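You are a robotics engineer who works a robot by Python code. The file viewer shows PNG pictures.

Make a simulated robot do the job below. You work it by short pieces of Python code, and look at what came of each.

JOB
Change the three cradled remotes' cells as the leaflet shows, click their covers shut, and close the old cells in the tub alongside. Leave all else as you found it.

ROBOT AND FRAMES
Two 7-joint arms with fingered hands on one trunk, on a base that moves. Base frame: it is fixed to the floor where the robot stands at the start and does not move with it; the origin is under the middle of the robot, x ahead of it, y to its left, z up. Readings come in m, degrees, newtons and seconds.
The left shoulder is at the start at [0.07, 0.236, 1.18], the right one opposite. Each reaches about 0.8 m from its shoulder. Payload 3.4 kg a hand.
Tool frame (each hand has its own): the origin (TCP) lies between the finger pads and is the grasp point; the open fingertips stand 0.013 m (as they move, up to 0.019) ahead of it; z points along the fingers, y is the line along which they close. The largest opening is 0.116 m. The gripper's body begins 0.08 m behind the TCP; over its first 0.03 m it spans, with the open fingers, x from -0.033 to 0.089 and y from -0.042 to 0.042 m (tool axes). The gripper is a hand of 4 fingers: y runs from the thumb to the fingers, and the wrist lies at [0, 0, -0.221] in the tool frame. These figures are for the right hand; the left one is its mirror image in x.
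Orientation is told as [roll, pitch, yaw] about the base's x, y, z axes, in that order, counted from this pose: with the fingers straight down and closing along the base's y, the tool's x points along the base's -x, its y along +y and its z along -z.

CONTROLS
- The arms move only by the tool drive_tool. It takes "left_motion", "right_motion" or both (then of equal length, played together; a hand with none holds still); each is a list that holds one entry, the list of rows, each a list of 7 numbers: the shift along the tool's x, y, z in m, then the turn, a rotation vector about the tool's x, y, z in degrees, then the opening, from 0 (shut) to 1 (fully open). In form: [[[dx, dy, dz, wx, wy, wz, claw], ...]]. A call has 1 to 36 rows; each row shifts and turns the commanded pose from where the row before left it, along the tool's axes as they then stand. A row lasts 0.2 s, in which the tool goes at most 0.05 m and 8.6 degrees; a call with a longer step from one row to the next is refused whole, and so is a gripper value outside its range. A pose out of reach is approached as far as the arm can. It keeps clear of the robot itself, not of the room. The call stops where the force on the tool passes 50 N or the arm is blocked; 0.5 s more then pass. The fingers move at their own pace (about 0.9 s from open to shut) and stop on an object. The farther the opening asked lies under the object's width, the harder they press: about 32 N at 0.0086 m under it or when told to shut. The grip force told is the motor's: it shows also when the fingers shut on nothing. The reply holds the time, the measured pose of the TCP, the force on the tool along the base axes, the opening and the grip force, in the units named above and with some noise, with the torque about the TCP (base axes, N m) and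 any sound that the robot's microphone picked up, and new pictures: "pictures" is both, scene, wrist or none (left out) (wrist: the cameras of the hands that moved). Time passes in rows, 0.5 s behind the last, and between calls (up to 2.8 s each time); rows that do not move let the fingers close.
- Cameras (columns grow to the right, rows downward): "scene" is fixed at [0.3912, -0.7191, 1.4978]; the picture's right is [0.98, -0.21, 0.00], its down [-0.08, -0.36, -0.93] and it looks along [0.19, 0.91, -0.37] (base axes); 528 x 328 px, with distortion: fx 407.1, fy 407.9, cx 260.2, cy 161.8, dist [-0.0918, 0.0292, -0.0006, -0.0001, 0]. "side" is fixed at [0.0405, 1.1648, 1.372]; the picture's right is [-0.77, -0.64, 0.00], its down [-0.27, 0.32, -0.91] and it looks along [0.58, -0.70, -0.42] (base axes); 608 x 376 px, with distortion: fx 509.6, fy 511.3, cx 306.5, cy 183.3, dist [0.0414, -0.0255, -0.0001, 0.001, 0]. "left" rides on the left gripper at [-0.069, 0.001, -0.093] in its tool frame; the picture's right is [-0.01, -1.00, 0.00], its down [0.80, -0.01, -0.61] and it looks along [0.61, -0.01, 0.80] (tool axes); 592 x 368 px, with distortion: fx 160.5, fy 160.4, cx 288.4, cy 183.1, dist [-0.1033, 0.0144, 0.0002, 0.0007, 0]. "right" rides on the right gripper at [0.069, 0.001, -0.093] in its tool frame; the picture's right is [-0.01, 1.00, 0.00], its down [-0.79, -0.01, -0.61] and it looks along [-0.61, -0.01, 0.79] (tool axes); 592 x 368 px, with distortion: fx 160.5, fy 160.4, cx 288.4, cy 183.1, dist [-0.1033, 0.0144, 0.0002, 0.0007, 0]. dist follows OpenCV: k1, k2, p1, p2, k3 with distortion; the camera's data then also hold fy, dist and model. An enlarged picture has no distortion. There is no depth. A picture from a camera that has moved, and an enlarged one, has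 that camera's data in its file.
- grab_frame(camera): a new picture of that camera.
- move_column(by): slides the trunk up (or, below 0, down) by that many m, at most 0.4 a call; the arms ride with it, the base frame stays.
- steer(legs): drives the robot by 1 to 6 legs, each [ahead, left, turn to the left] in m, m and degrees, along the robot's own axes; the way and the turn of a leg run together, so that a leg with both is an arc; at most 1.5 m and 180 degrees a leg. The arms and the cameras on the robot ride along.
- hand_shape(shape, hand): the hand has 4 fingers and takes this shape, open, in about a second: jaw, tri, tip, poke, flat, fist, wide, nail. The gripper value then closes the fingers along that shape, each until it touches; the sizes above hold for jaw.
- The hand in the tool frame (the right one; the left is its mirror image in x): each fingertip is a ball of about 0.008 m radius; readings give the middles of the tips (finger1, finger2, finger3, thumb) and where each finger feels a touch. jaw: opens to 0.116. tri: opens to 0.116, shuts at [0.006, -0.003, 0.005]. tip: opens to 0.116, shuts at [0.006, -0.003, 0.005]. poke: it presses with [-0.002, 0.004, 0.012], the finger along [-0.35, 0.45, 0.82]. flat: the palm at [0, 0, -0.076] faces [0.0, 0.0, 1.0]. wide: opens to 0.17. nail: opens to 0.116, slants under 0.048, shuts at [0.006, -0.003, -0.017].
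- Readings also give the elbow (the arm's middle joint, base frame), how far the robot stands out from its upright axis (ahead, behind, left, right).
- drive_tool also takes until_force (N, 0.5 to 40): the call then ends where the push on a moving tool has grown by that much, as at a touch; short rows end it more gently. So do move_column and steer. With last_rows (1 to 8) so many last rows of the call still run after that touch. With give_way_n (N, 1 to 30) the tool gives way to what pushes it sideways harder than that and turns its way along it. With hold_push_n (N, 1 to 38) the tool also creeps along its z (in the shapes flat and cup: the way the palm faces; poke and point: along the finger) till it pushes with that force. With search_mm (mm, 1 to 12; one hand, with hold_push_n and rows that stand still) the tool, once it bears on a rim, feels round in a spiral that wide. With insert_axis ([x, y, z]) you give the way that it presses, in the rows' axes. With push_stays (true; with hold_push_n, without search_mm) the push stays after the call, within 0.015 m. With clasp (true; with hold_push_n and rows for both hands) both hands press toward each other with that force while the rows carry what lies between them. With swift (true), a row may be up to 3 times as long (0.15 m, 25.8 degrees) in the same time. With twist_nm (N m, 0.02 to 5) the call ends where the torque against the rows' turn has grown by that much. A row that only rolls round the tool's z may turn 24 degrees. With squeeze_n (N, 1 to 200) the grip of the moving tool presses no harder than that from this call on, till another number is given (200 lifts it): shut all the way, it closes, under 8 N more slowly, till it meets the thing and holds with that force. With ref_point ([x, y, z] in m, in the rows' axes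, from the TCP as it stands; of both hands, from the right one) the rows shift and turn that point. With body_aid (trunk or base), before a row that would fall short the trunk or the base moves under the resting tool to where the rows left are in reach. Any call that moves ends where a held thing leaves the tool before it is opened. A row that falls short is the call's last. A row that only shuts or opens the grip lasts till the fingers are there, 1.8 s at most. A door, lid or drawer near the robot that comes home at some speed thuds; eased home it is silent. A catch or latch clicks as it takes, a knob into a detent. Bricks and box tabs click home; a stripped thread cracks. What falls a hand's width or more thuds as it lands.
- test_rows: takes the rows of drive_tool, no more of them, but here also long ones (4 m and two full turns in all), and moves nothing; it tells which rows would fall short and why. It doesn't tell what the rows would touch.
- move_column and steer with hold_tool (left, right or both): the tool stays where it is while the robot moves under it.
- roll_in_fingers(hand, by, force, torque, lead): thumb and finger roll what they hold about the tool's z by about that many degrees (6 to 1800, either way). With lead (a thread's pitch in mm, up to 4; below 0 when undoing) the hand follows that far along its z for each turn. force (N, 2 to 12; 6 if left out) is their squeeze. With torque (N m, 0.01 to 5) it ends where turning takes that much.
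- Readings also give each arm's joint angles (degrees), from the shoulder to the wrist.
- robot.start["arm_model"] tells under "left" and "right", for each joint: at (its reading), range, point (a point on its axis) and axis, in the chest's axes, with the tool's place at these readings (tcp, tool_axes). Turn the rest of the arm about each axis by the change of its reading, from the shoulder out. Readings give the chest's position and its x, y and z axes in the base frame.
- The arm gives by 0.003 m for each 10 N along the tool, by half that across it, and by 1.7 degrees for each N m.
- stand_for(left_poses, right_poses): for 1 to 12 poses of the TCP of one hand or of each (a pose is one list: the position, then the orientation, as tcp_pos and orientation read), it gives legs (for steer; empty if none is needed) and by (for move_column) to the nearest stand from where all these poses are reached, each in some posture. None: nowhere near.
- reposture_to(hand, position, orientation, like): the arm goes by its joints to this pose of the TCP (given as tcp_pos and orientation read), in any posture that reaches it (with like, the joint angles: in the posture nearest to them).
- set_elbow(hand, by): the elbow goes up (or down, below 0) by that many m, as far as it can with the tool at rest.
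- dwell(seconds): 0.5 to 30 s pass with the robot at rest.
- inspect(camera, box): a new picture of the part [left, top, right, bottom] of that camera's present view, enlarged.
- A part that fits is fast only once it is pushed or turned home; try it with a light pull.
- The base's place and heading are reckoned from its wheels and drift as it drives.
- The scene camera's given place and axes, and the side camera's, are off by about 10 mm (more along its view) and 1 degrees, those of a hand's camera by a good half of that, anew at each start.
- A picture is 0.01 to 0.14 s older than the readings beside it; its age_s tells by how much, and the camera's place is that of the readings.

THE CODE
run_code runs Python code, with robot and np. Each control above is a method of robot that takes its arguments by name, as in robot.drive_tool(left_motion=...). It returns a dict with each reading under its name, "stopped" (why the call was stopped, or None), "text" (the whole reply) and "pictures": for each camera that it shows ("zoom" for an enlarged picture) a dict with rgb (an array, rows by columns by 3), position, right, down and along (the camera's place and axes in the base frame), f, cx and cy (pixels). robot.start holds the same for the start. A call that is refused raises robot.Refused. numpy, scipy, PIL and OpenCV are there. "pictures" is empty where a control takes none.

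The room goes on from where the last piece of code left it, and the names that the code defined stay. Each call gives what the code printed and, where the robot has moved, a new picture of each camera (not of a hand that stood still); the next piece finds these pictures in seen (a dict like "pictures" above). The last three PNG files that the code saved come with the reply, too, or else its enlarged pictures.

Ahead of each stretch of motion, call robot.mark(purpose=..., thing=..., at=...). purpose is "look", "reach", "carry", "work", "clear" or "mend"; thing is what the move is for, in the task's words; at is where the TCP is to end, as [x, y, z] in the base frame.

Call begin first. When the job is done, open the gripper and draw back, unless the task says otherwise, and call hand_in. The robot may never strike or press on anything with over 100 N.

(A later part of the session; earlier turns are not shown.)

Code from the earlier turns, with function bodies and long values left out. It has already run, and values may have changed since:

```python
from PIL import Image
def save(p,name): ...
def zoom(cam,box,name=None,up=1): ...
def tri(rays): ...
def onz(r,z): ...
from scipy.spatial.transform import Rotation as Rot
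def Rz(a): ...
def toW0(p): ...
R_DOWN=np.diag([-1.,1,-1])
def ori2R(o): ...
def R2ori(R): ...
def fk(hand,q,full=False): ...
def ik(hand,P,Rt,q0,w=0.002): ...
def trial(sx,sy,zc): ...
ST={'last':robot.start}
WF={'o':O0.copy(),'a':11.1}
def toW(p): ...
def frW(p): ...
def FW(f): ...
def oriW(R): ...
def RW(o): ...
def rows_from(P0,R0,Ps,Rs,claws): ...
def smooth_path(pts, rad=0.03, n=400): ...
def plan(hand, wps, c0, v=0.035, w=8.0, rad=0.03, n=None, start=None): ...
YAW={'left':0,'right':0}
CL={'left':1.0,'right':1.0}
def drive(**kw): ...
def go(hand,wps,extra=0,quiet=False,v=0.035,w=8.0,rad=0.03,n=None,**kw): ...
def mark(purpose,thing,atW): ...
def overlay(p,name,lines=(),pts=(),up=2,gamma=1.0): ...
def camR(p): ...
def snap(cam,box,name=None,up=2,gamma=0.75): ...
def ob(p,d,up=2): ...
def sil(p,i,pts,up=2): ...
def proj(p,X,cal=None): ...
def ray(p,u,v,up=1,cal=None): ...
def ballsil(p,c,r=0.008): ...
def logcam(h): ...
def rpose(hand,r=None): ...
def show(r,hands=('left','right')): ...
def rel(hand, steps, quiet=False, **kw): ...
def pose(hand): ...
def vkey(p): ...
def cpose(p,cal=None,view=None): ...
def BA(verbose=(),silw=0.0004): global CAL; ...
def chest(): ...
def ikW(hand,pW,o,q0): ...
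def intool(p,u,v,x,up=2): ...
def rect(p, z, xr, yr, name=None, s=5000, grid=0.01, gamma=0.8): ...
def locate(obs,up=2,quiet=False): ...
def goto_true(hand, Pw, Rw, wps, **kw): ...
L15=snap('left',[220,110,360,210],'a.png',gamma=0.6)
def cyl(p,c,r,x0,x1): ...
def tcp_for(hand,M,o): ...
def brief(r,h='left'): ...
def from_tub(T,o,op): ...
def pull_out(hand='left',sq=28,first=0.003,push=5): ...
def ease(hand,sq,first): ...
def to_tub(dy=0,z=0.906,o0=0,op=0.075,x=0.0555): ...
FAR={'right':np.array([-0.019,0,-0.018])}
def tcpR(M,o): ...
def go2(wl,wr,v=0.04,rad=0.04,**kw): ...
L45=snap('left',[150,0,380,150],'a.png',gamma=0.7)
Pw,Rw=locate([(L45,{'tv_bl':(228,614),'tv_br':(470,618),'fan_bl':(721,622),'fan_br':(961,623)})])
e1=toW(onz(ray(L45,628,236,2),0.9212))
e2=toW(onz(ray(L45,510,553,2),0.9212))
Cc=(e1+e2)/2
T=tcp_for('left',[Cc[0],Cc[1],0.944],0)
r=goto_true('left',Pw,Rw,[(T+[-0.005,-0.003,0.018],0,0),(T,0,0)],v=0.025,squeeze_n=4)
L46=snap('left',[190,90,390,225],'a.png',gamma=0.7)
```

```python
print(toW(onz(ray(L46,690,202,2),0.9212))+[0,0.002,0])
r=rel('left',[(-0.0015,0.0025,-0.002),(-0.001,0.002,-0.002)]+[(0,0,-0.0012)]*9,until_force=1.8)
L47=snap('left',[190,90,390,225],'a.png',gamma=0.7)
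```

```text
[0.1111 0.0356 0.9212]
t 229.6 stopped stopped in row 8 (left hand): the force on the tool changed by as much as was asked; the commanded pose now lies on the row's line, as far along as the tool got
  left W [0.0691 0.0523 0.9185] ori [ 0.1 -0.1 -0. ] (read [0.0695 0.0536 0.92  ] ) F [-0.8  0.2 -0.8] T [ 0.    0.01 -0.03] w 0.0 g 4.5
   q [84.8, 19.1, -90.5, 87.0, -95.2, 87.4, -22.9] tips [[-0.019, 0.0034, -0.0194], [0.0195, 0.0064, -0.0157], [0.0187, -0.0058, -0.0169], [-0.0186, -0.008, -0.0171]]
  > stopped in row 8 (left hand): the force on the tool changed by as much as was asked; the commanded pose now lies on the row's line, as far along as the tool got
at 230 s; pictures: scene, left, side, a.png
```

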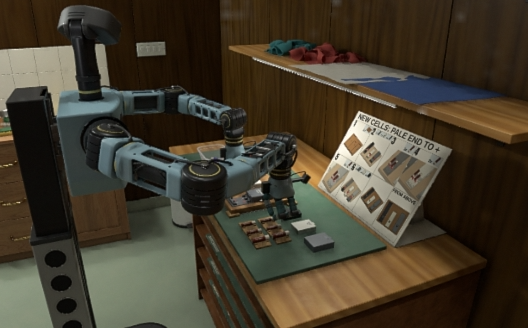

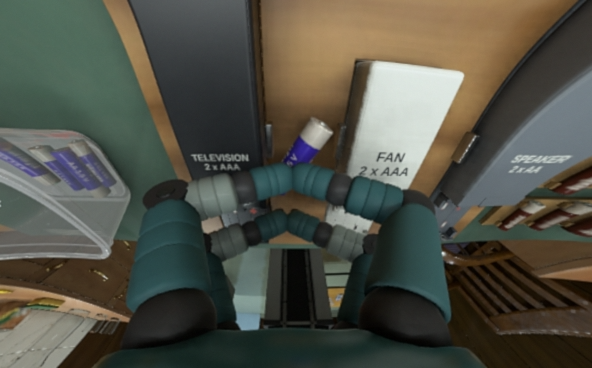

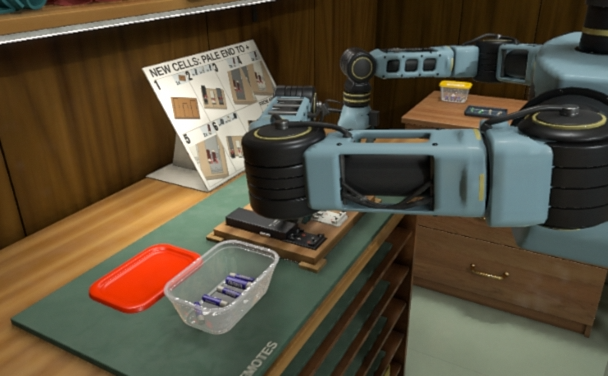

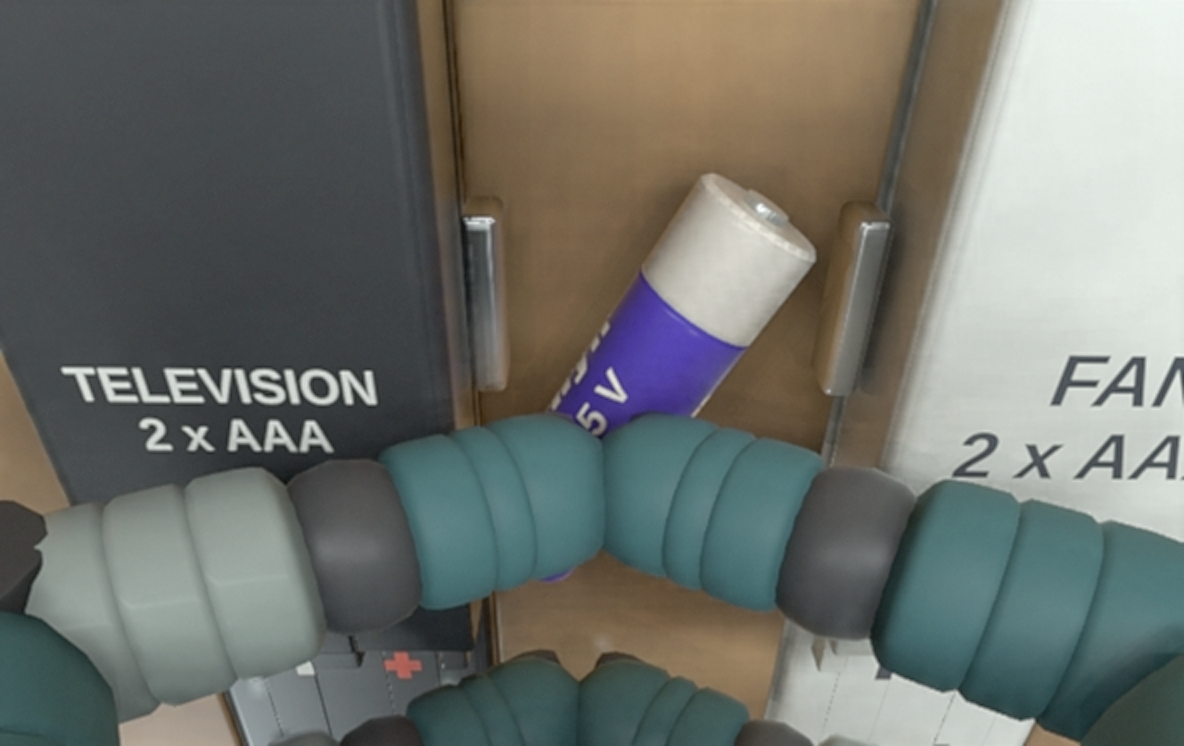

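```python
r=rel('left',[(0,-0.0012,-0.0008),(0,-0.0012,-0.0008),(0,0,0),(0,0,0),(0,0,0)],hold_push_n=2.5)
L48=snap('left',[190,90,390,225],'a.png',gamma=0.7)
```

```text
t 230.8 stopped None
  left W [0.067  0.0493 0.9178] ori [ 0.1 -0.2 -0. ] (read [0.0676 0.0505 0.9188] ) F [-1.   0.9  2.2] T [-0.01 -0.07  0.  ] w 0.0 g 4.0
   q [84.7, 18.7, -90.6, 86.8, -95.4, 87.2, -22.7] tips [[-0.019, 0.0034, -0.0194], [0.0195, 0.0064, -0.0157], [0.0187, -0.0058, -0.0169], [-0.0192, -0.0067, -0.0179]]
  > mean F(W) [-0.77  0.32  3.34]
at 231 s; pictures: scene, side, a.png
```

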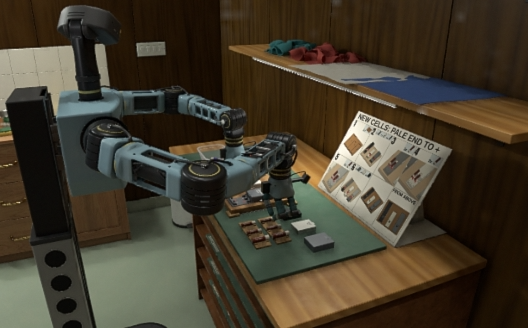

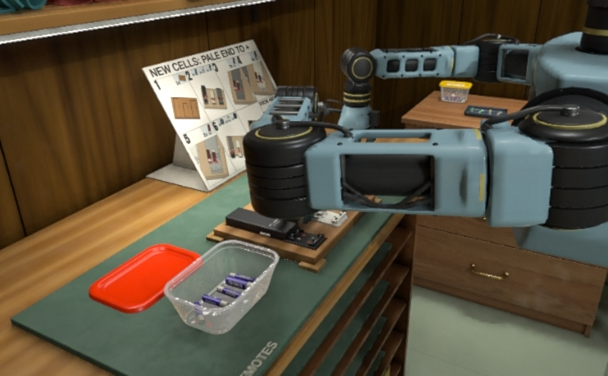

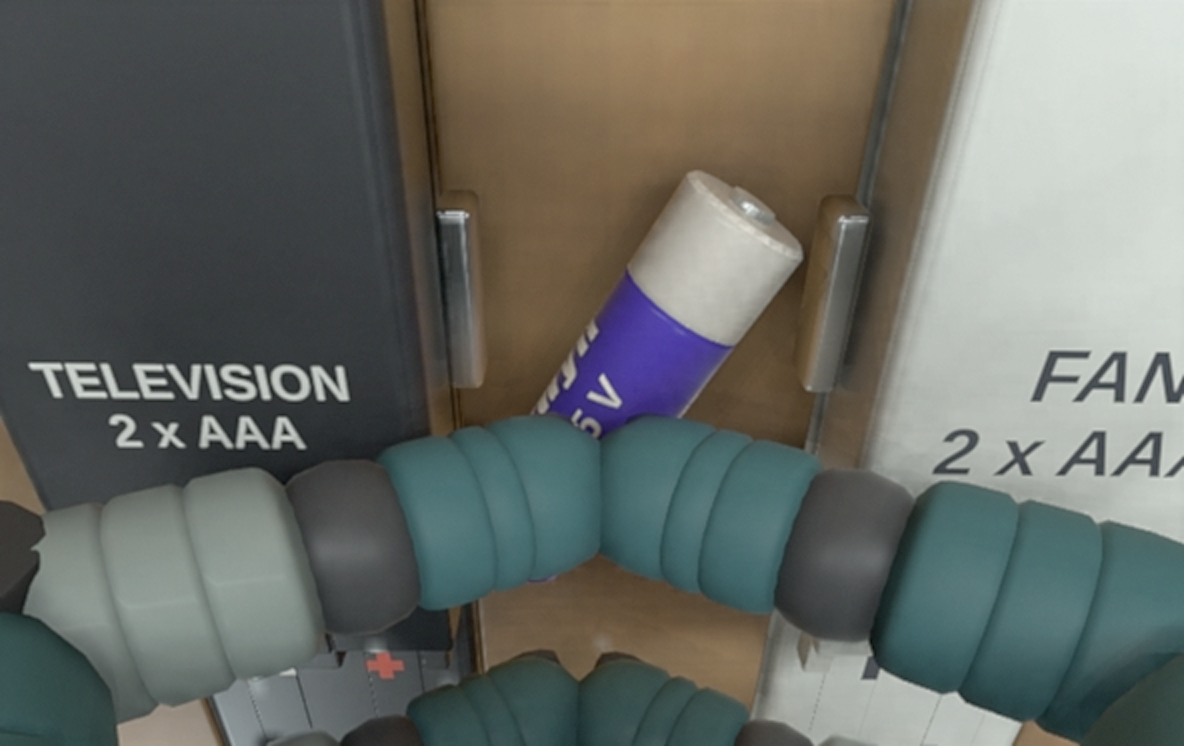

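```python
mark('mend','dropped old cell',[0.011,0.046,0.918])
r=rel('left',[(-0.002,0,0),(-0.004,0,0)]+[(-0.005,-0.0002,0)]*4+[(-0.004,-0.0005,0)],hold_push_n=2.5)
L49=snap('left',[190,90,390,225],'a.png',gamma=0.7)
```

```text
t 232.8 stopped None
  left W [0.0369 0.0473 0.9156] ori [ 0.2 -0.2 -0. ] (read [0.0379 0.0479 0.9166] ) F [-0.4 -0.2 -0.5] T [0.02 0.01 0.  ] w 0.0 g 3.6
   q [84.3, 21.1, -90.9, 94.7, -95.9, 87.4, -17.1] tips [[-0.019, 0.0034, -0.0194], [0.0195, 0.0064, -0.0157], [0.0187, -0.0058, -0.0169], [-0.0191, -0.0082, -0.0166]]
at 233 s; pictures: scene, left, side, a.png
```

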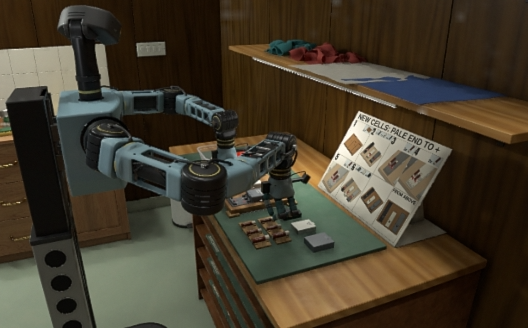

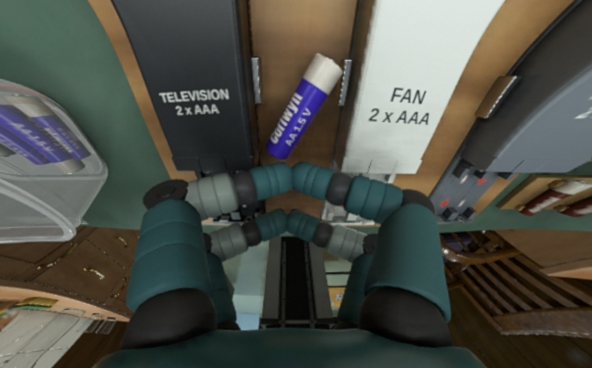

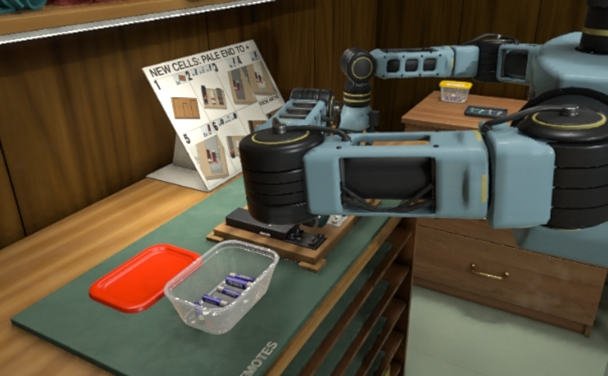

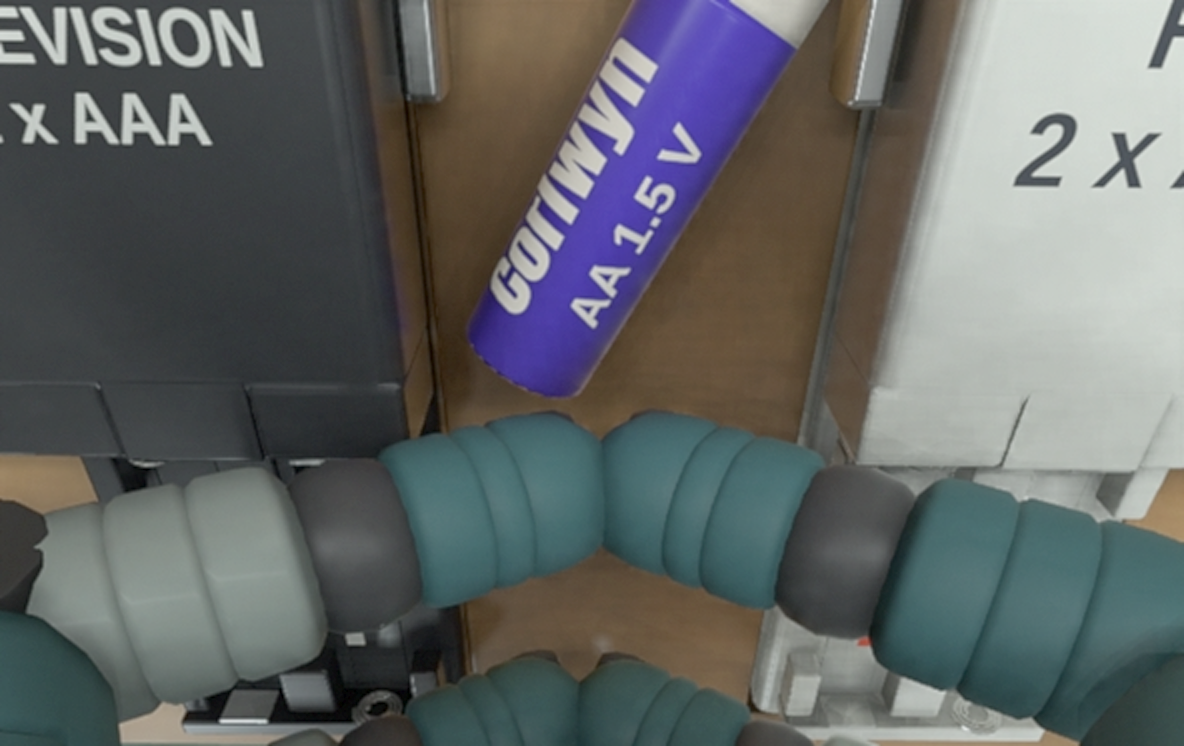

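```python
L50=snap('left',[170,40,430,202],'a.png',gamma=0.7)
print('jaw slant',intool(L15,452,362,-0.019),intool(L15,303,460,-0.019))
```

```text
jaw slant [-0.019   0.0111  0.0043] [-0.019   0.0211 -0.0115]
at 233 s; pictures: a.png
```

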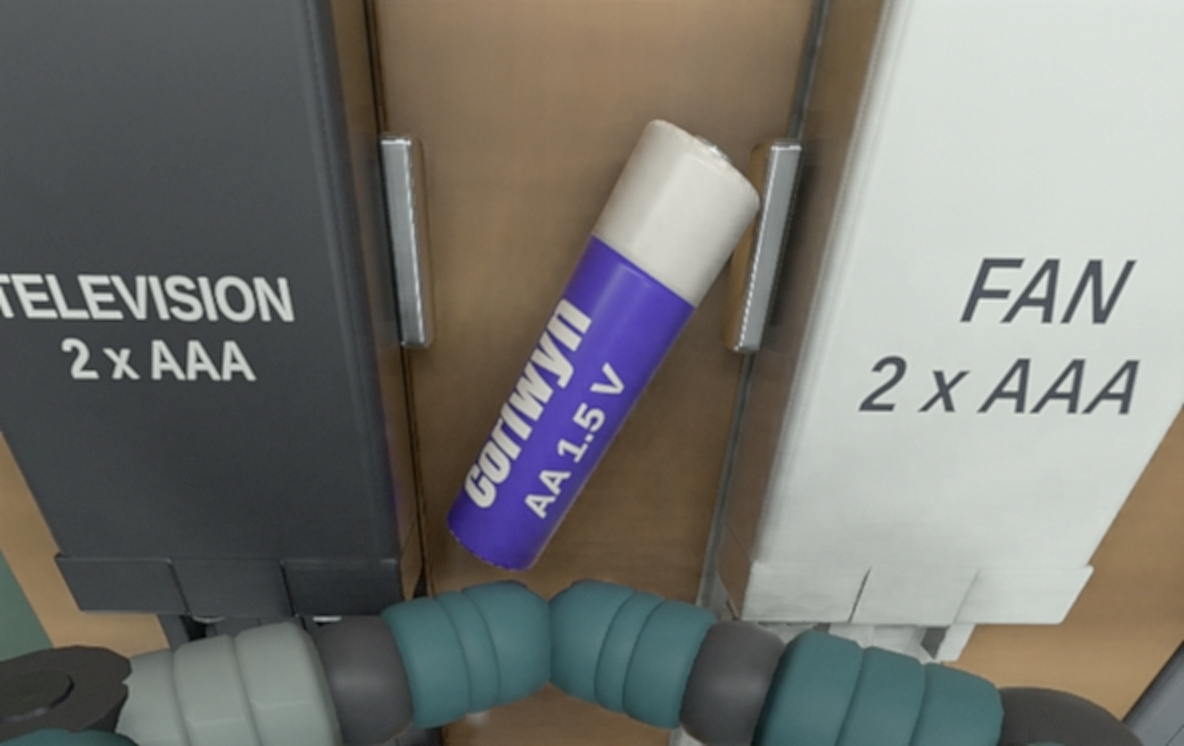

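```python
Pw,Rw=locate([(L50,{'tv_bl':(78,609),'fan_bl':(741,620),'fan_br':(1059,623)})])
e1=toW(onz(ray(L50,708,158,2),0.9212)); e2=toW(onz(ray(L50,490,546,2),0.9212)); print(e1,e2,np.linalg.norm(e1-e2),np.degrees(np.arctan2(*(e1-e2)[[1,0]])))
for n,(u,v) in {'tvclip_far_in':(413,138),'tvclip_near_in':(426,345),'tvclip_far_out':(381,139),'fanclip_far':(772,143),'fanclip_near':(732,350),'fanclip_far_out':(801,144)}.items(): print(n,toW(onz(ray(L50,u,v,2),0.9215)))
BOX=[((0.058,0.187),(0.0675,0.111),(0.9,0.9316)),((0.058,0.1377),(-0.0227,0.0215),(0.9,0.9316)),((0.09,0.109),(0.0635,0.0675),(0.9,0.922)),((0.09,0.109),(0.0215,0.026),(0.9,0.922)),
     ((0,0.058),(0.0675,0.111),(0.9,0.9174)),((0,0.058),(-0.0227,0.0215),(0.9,0.9174)),((0.045,0.0555),(0.0702,0.108),(0.9,0.9233)),((0.045,0.0555),(-0.02,0.0188),(0.9,0.9233)),((0.0037,0.0145),(0.0702,0.108),(0.9,0.9233)),((0.0037,0.0145),(-0.02,0.0188),(0.9,0.9233))]
def dbox(P):
    return np.min([np.linalg.norm(np.maximum(0,np.maximum(np.array(b)[:,0]-P,P-np.array(b)[:,1])),axis=1) for b in BOX],axis=0)
def clearance(M,R,a,slant,act=-0.019):
    out=[]
    for x in (act,-act):
        for sg in (1,-1):
            s=np.linspace(0,0.04,9)[:,None]; P=np.array([x-act,sg*a,0])+s*np.array([0,sg*np.sin(slant),-np.cos(slant)])
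            out.append((dbox(M+P@R.T)-(0.0078+s[:,0]*0.05)).min())
    return np.array(out)
u=(e1-e2)/np.linalg.norm(e1-e2); Cc=(e1+e2)/2; ya=np.degrees(np.arctan2(u[1],u[0]))
print('side pinch, lowest ball height over the cell middle')
for s in (-0.01,-0.005,0,0.005):
  for dy in (0,10):
    best=None
    for h in np.arange(0.002,0.014,0.0005):
        R=ori2R([0,0,ya+dy]); a=np.sqrt(0.0145**2-h*h)/np.cos(np.radians(dy))
        c=clearance(Cc+u*s+[0,0,h],R,a,np.radians(32))
        if c.min()>-0.0005: best=(h,c.round(4)); break
    print(s,dy,best)
print('end pinch')
for dy in (0,5,10,14):
  for tilt in (28,-28):
    R=Rz(ya+dy+90)@Rot.from_euler('y',tilt,degrees=True).as_matrix()@R_DOWN; act=-0.019*np.sign(tilt)
    print(dy,tilt,[clearance(Cc+[0,0,0.004],R,a,np.radians(13),act).round(4) for a in (0.032,0.037)])
```

```text
shift mm [1.3  2.36 2.31] rot [-0.01 -0.    0.1 ] res [ 0.1  0.5 -1.  -0.5  0.7 -0. ] 
 true tcp [0.0372 0.0491 0.917 ] ori [ 0.19 -0.14  0.07]
[0.1069 0.0322 0.9212] [0.0632 0.0557 0.9212] 0.049619491839138455 -28.23140726213432
tvclip_far_in [0.1081 0.062  0.9215]
tvclip_near_in [0.0893 0.0625 0.9215]
tvclip_far_out [0.1079 0.0653 0.9215]
fanclip_far [0.1082 0.0261 0.9215]
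fanclip_near [0.0893 0.0262 0.9215]
fanclip_far_out [0.1081 0.0232 0.9215]
side pinch, lowest ball height over the cell middle
-0.01 0 (np.float64(0.0095), array([-0.0005,  0.0067, -0.0004,  0.009 ]))
-0.01 10 (np.float64(0.0105), array([-0.0001,  0.0069,  0.0008,  0.0141]))
-0.005 0 (np.float64(0.0125), array([ 0.0058,  0.009 , -0.0002,  0.0084]))
-0.005 10 (np.float64(0.0095), array([ 0.0007,  0.0037, -0.0003,  0.0161]))
0 0 None
0 10 (np.float64(0.012), array([ 0.0063,  0.0054, -0.0002,  0.0149]))
0.005 0 None
0.005 10 (np.float64(0.0125), array([ 0.0091,  0.0042, -0.0002,  0.0145]))
end pinch
0 28 [array([-0.0042, -0.0018,  0.0142,  0.0036]), array([-0.0024, -0.0028,  0.0173,  0.0036])]
0 -28 [array([ 0.0007, -0.0052,  0.0036,  0.0068]), array([ 0.0004, -0.0061,  0.0036,  0.0084])]
5 28 [array([-0.0016,  0.0005,  0.012 ,  0.0036]), array([0.0001, 0.0001, 0.015 , 0.0036])]
5 -28 [array([ 0.0033, -0.0031,  0.0036,  0.0048]), array([ 0.0035, -0.0047,  0.0036,  0.0058])]
10 28 [array([0.0013, 0.003 , 0.0101, 0.0036]), array([0.0031, 0.0031, 0.0133, 0.0036])]
10 -28 [array([ 0.0061, -0.0006,  0.0036,  0.0038]), array([ 0.0065, -0.002 ,  0.0036,  0.0041])]
14 28 [array([0.0033, 0.005 , 0.0089, 0.0036]), array([0.0055, 0.0056, 0.0124, 0.0036])]
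14 -28 [array([0.0083, 0.0011, 0.0036, 0.0036]), array([0.0086, 0.0002, 0.0037, 0.0036])]
at 233 s; pictures: none, as the robot has not moved
```

```python
JAW={'left':np.array([-0.019,0,0.0048])}
oE=[0,28,ya+7+90]; RE=Rz(WF['a']).T@RW(oE); TE=Cc+[0,-0.0003,0.0035]-RE@JAW['left']; print(oE,TE)
mark('mend','dropped old cell',TE)
r=goto_true('left',Pw,Rw,[([0.05,0.046,0.968],0,0.15)],v=0.025,quiet=True,squeeze_n=10)
r=robot.hand_shape(shape='jaw',hand='left'); ST['last'].update(r); CL['left']=1.0
rows,Q=plan('left',[(TE+[0,0,0.035],oE,0.52)],1.0); print(robot.test_rows(left_motion=[rows])['text'].split('\n')[0])
r=go('left',[(TE+[0,0,0.038],[0,24,oE[2]-6],0.55),(TE+[0,0,0.024],oE,0.52)],rad=0.01)
L51=snap('left',[170,95,410,245],'a.png',gamma=0.7)
```

```text
[0, 28, np.float64(68.76859273786567)] [0.0798 0.0301 0.9379]
every row is in reach
t 238.0 stopped None
  left W [0.0793 0.0315 0.9626] ori [-0.3 27.8 68.6] (read [0.0785 0.0319 0.9628] ) F [ 0.9 -0.2 -0.1] T [0.01 0.01 0.02] w 0.059 g 0.1
   q [79.0, 26.0, -78.1, 81.2, -77.3, 80.5, 30.4] tips [[-0.0183, 0.0371, 0.0056], [0.0192, 0.0364, 0.0046], [0.0186, -0.0366, 0.0042], [-0.0194, -0.0378, 0.005]]
at 238 s; pictures: scene, left, side, a.png
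```

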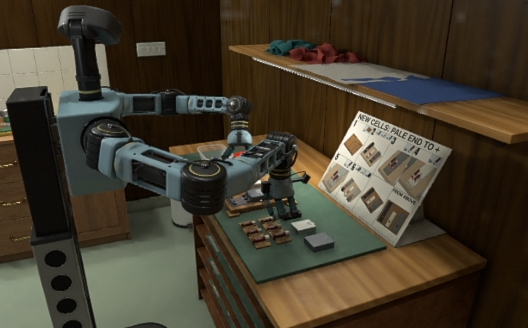

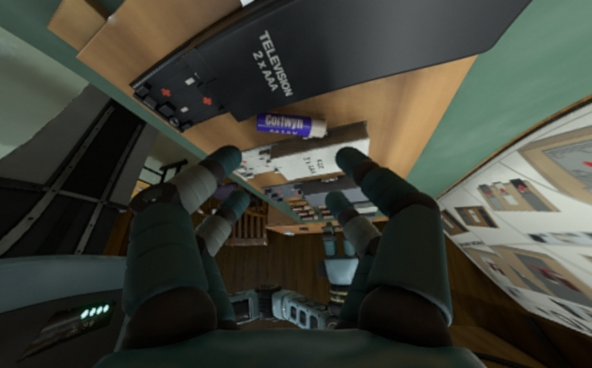

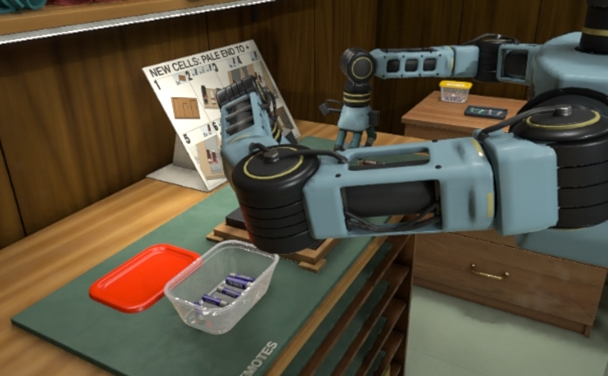

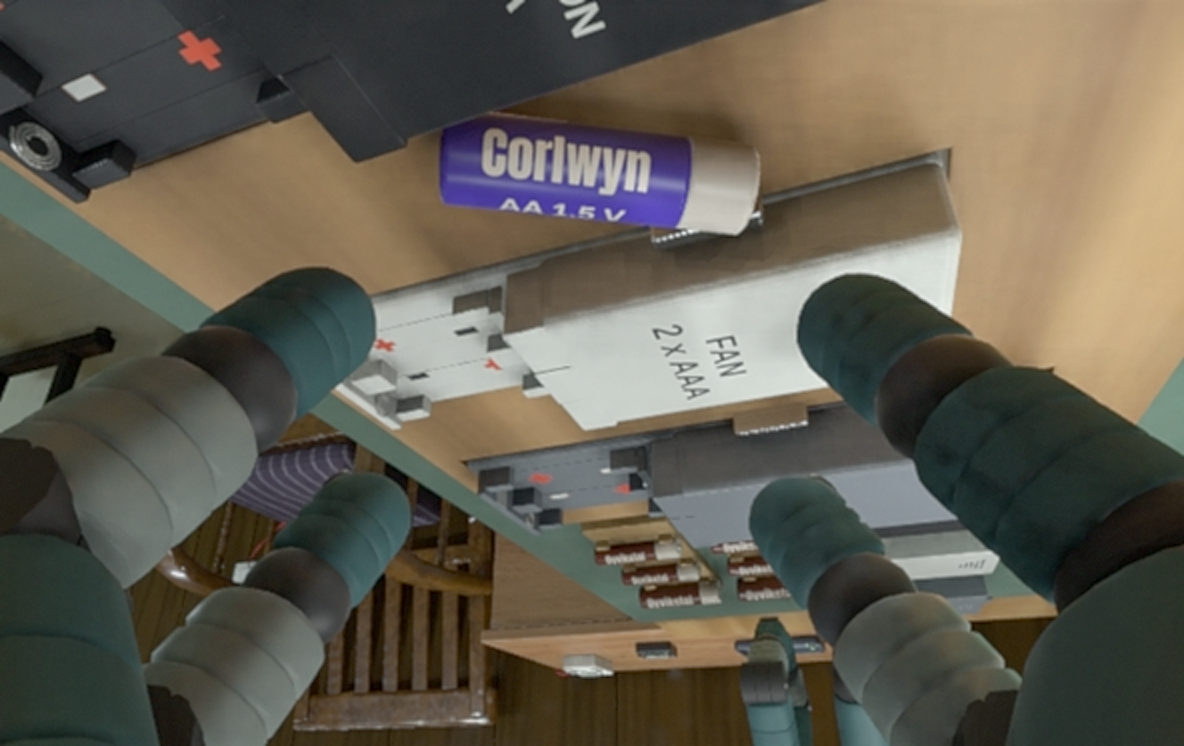

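```python
Pw,Rw=locate([(L51,{'tv_br':(355,162),'fan_bl':(503,335),'fan_br':(584,431),'fan_fl':(961,232),'sp_pl':(462,462)})])
print(toW(onz(ray(L51,759,190,2),0.9212)),toW(onz(ray(L51,441,163,2),0.9212)))
d=TE-Pw; print(d)
r=rel('left',[(d[0]*0.6,d[1]*0.6,-0.007),(d[0]*0.4,d[1]*0.4,-0.007),(0,0,-0.005)]+[(0,0,-0.0015)]*7,until_force=3)
L52=snap('left',[190,110,390,235],'a.png',gamma=0.7)
```

```text
shift mm [-1.83  0.57  1.1 ] rot [ 0.05 -0.08 -0.09] res [-0.2 -0.2  0.1  0.1  0.5 -0.7  0.2  1.  -1.  -0.6] 
 true tcp [0.0782 0.0316 0.9635] ori [-0.3  27.72 68.39]
[0.1086 0.0308 0.9212] [0.0631 0.0542 0.9212]
[ 0.0016 -0.0014 -0.0256]
t 241.1 stopped stopped in row 10 (left hand): the force on the tool changed by as much as was asked; the commanded pose now lies on the row's line, as far along as the tool got
  left W [0.0826 0.0294 0.9364] ori [-0.2 27.8 68.5] (read [0.082  0.03   0.9367] ) F [-1.1 -0.5  1.5] T [-0.    0.04 -0.03] w 0.0598 g 0.0
   q [76.6, 25.1, -79.4, 79.3, -78.8, 78.3, 28.4] tips [[-0.019, 0.0377, 0.0054], [0.0188, 0.0385, 0.0053], [0.0187, -0.0383, 0.0057], [-0.0194, -0.0378, 0.005]]
  > left_touch: [[-0.0232, 0.042, 0.0121], -, [0.0137, -0.0406, 0.0138], -]
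  > stopped in row 10 (left hand): the force on the tool changed by as much as was asked; the commanded pose now lies on the row's line, as far along as the tool got
at 241 s; pictures: scene, left, side, a.png
```

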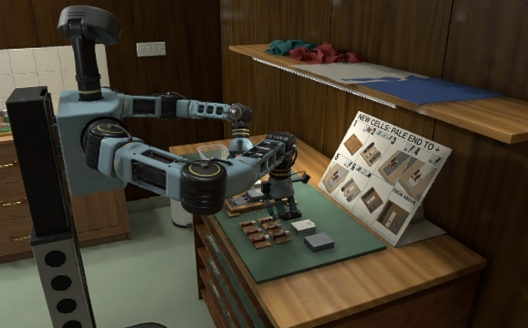

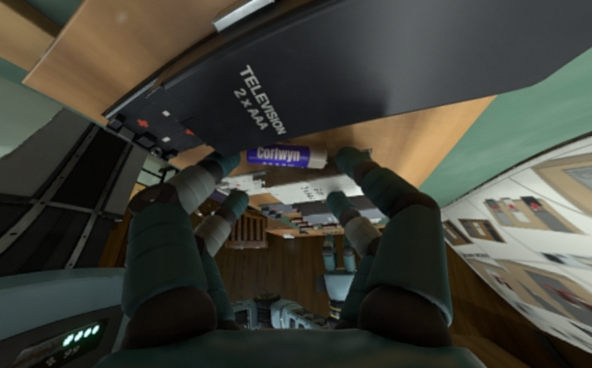

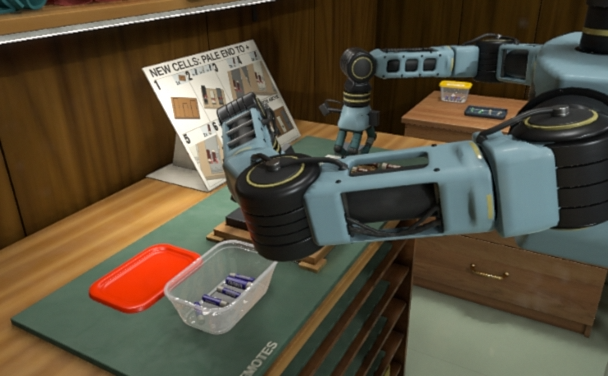

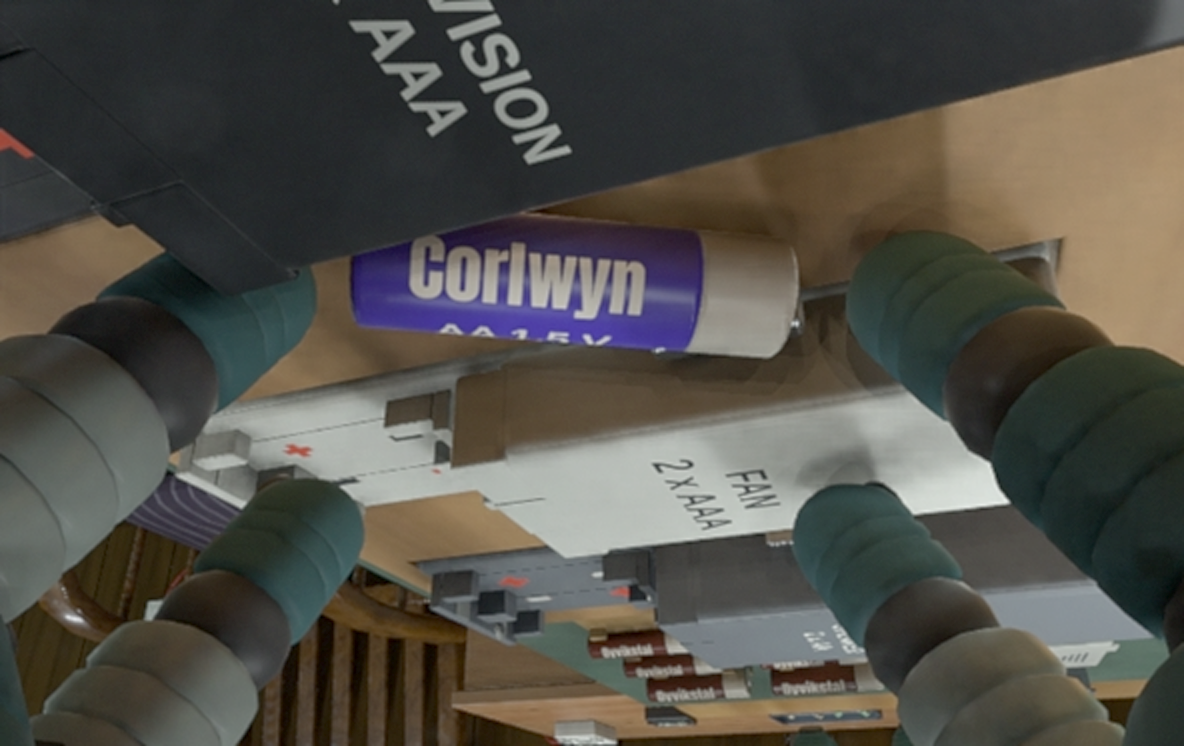

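```python
print(CL, YAW, FAR)
print(pose('left'))
```

```text
{'left': 0.52, 'right': 0.1} {'left': np.float64(68.48522801088458), 'right': np.float64(-179.92591459357055)} {'right': array([-0.019,  0.   , -0.018])}
(array([0.5923, 0.5154, 0.9364]), array([[-0.1629, -0.9832, -0.0827],
       [-0.8692,  0.1827, -0.4595],
       [ 0.4668, -0.003 , -0.8843]]))
at 241 s; pictures: none, as the robot has not moved
```

```python
p=snap('left',[170,70,410,250],'a.png',gamma=0.7)
p2=snap('side',[200,100,420,280],'b.png',gamma=0.8)
r=ST['last']; print([toW(t).round(4) for t in r['left_fingertips']], r['left_touch'] if 'left_touch' in r else None)
print(r['text'])
```

```text
[array([-0.608 , -0.3241,  0.0054]), array([-0.5707, -0.3304,  0.0053]), array([-0.5853, -0.4058,  0.0057]), array([-0.6226, -0.3981,  0.005 ])] [[-0.0232, 0.042, 0.0121], None, [0.0137, -0.0406, 0.0138], None]
time: 241.1
left_tcp_pos: [0.5916, 0.5159, 0.9367]
left_orientation: [-0.3, 27.8, 79.4]
left_force: [-1.0, -0.7, 1.5]
left_torque: [-0.01, 0.04, -0.03]
left_grip_width: 0.0598
left_grasp_force: 0.0
left_shape: jaw
left_fingertips: [[-0.019, 0.0377, 0.0054], [0.0188, 0.0385, 0.0053], [0.0187, -0.0383, 0.0057], [-0.0194, -0.0378, 0.005]]
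left_touch: [[-0.0232, 0.042, 0.0121], -, [0.0137, -0.0406, 0.0138], -]
left_joint angles: [76.6, 25.1, -79.4, 79.3, -78.8, 78.3, 28.4]
left_elbow: [0.3591, 0.7944, 1.1276]
right_tcp_pos: [0.6552, 0.2319, 0.9256]
right_orientation: [0.2, 0.0, -169.0]
right_force: [0.7, 0.8, -0.1]
right_torque: [0.02, 0.01, -0.02]
right_grip_width: 0.0113
right_grasp_force: 0.1
right_shape: nail
right_fingertips: [[0.0185, 0.014, -0.0168], [-0.0193, 0.0134, -0.0178], [-0.0191, -0.0146, -0.0176], [0.0177, -0.0147, -0.0168]]
right_joint angles: [76.1, 57.1, -77.8, 96.1, 82.3, -91.1, 129.0]
right_elbow: [0.4342, 0.0175, 1.1479]
left joints allow a turn about the tool's z of: [200.0, -170.0]
trunk travel left (down, up): [-0.689, 0.251]
robot x, y, heading: [0.1108, 0.4095, 11.8]
stands out: [0.594, 0.263, 0.396, 0.52]
chest position: [0.1125, 0.411, 1.1818]
chest axes: [[0.9789, 0.2045, -0.0028], [-0.2045, 0.9789, 0.0007], [0.0029, -0.0001, 1.0]]
stopped in row 10 (left hand): the force on the tool changed by as much as was asked; the commanded pose now lies on the row's line, as far along as the tool got
at 241 s; pictures: a.png, b.png
```

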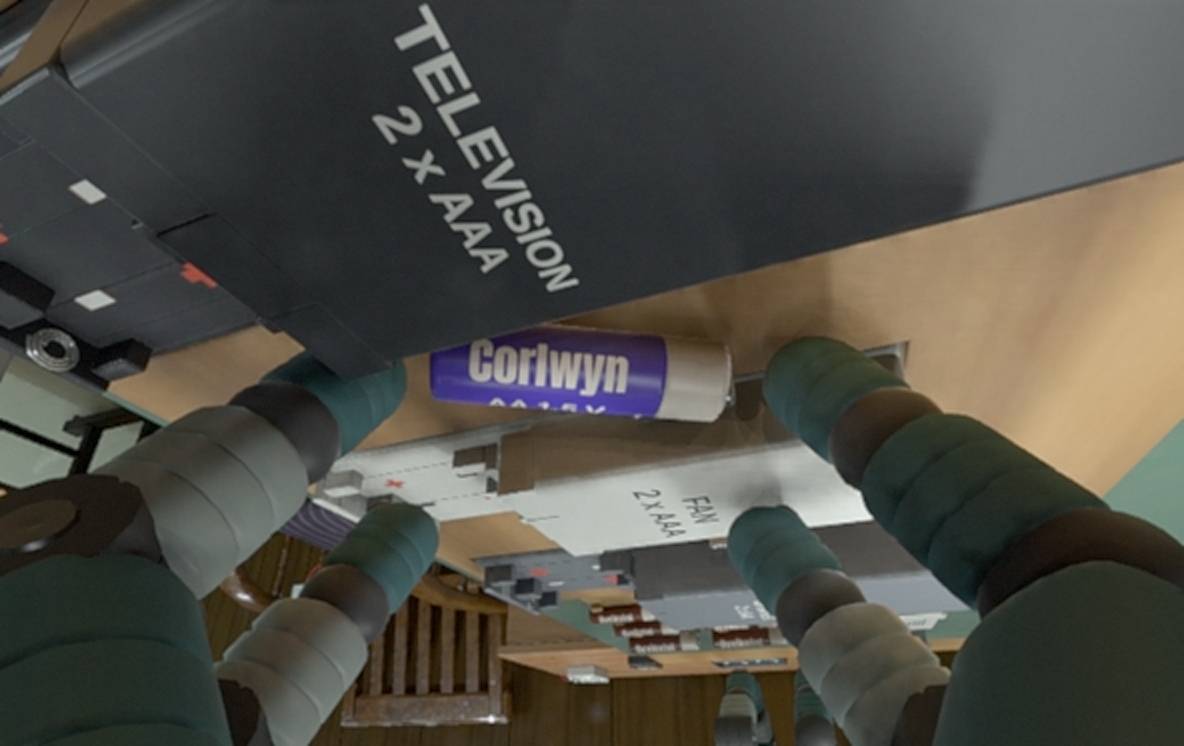

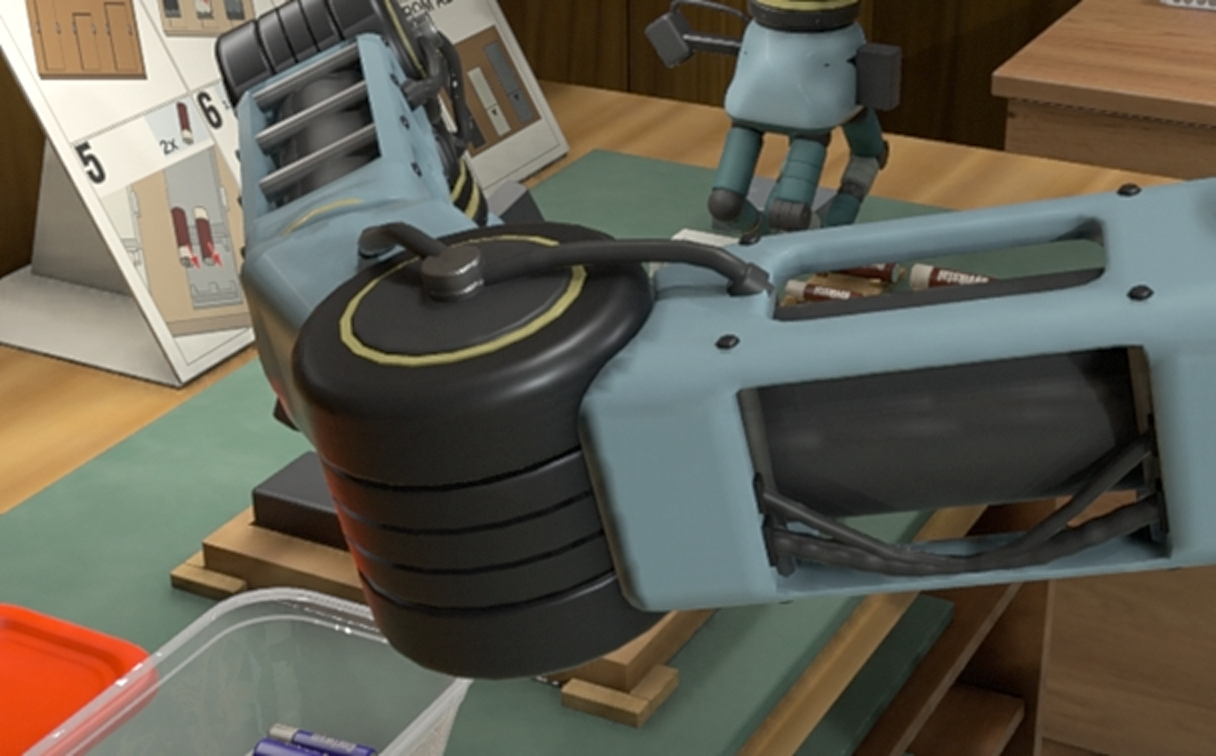

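```python
mark('mend','dropped old AA cell',[0.082,0.030,0.937])
r=rel('left',[(0,0,0.0004,0.48),(0,0,0,0.44),(0,0,0,0.40),(0,0,0,0.35),(0,0,0,0.3)],quiet=True,squeeze_n=9); brief(r)
print(r['left_fingertips'])
p=snap('left',[170,70,410,250],'a.png',gamma=0.7)
```

```text
t 242.8 [0.0822 0.0286 0.937 ] F [-3.3 -1.3  0.3] w 0.038 g 9.0 [[-0.0185, 0.0264, 0.0028], None, None, [-0.0188, -0.025, 0.0048]] None []
[[-0.0184, 0.031, 0.0056], [0.0189, 0.0125, 0.0005], [0.0193, -0.0125, 0.0007], [-0.0189, -0.0291, 0.0042]]
at 243 s; pictures: scene, left, side, a.png
```

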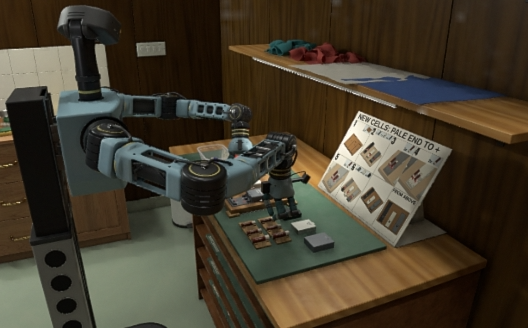

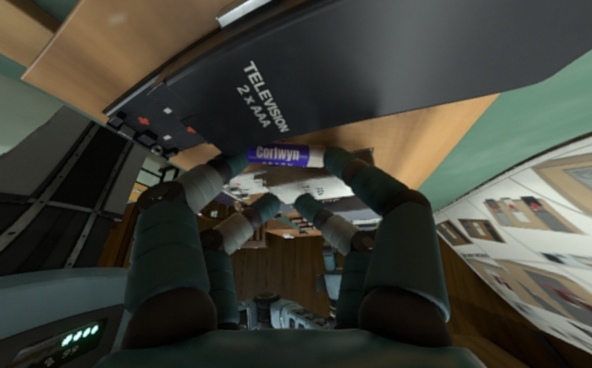

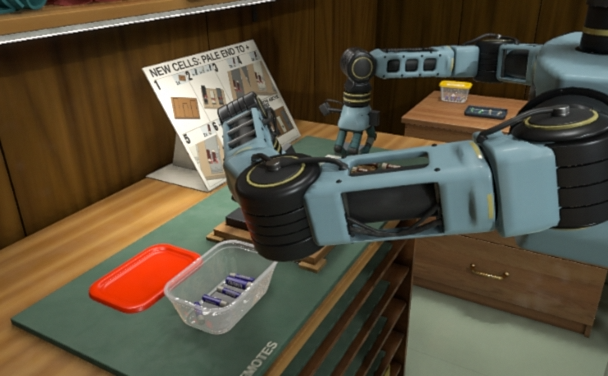

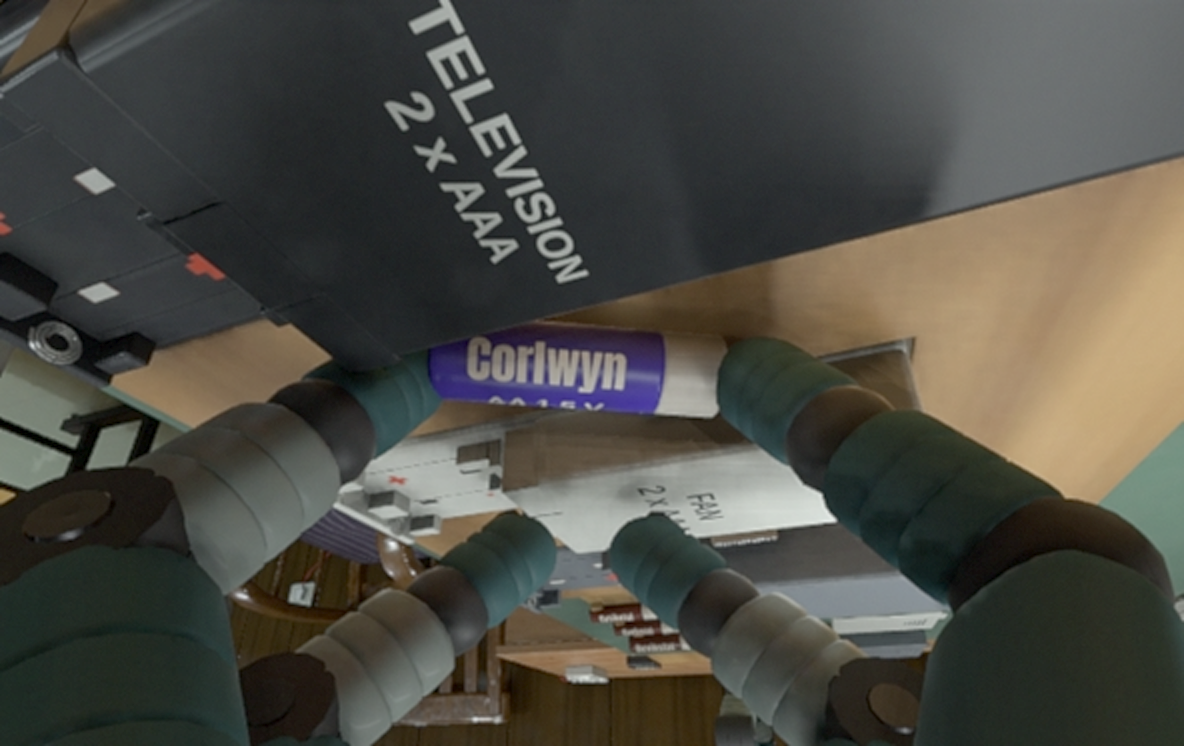

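```python
mark('mend','dropped old AA cell',[0.082,0.027,0.975])
r=rel('left',[(0,-0.0005,0.003),(0,-0.0005,0.006),(0,0,0.01),(0,0,0.012),(0,0,0.008)],quiet=True); brief(r)
print(r['left_fingertips'])
p=snap('left',[170,70,410,250],'a.png',gamma=0.7)
p2=snap('side',[140,210,320,350],'b.png',gamma=0.8)
```

```text
t 244.3 [0.0825 0.0283 0.9745] F [-0.1 -0.6  0.6] w 0.0396 g 3.8 [[-0.0182, 0.0247, 0.0052], None, None, [-0.019, -0.0243, 0.0047]] None []
[[-0.0184, 0.031, 0.0056], [0.0199, 0.0202, 0.0038], [0.0191, -0.0197, 0.0039], [-0.0186, -0.0295, 0.0057]]
at 244 s; pictures: scene, left, side, a.png, b.png
```

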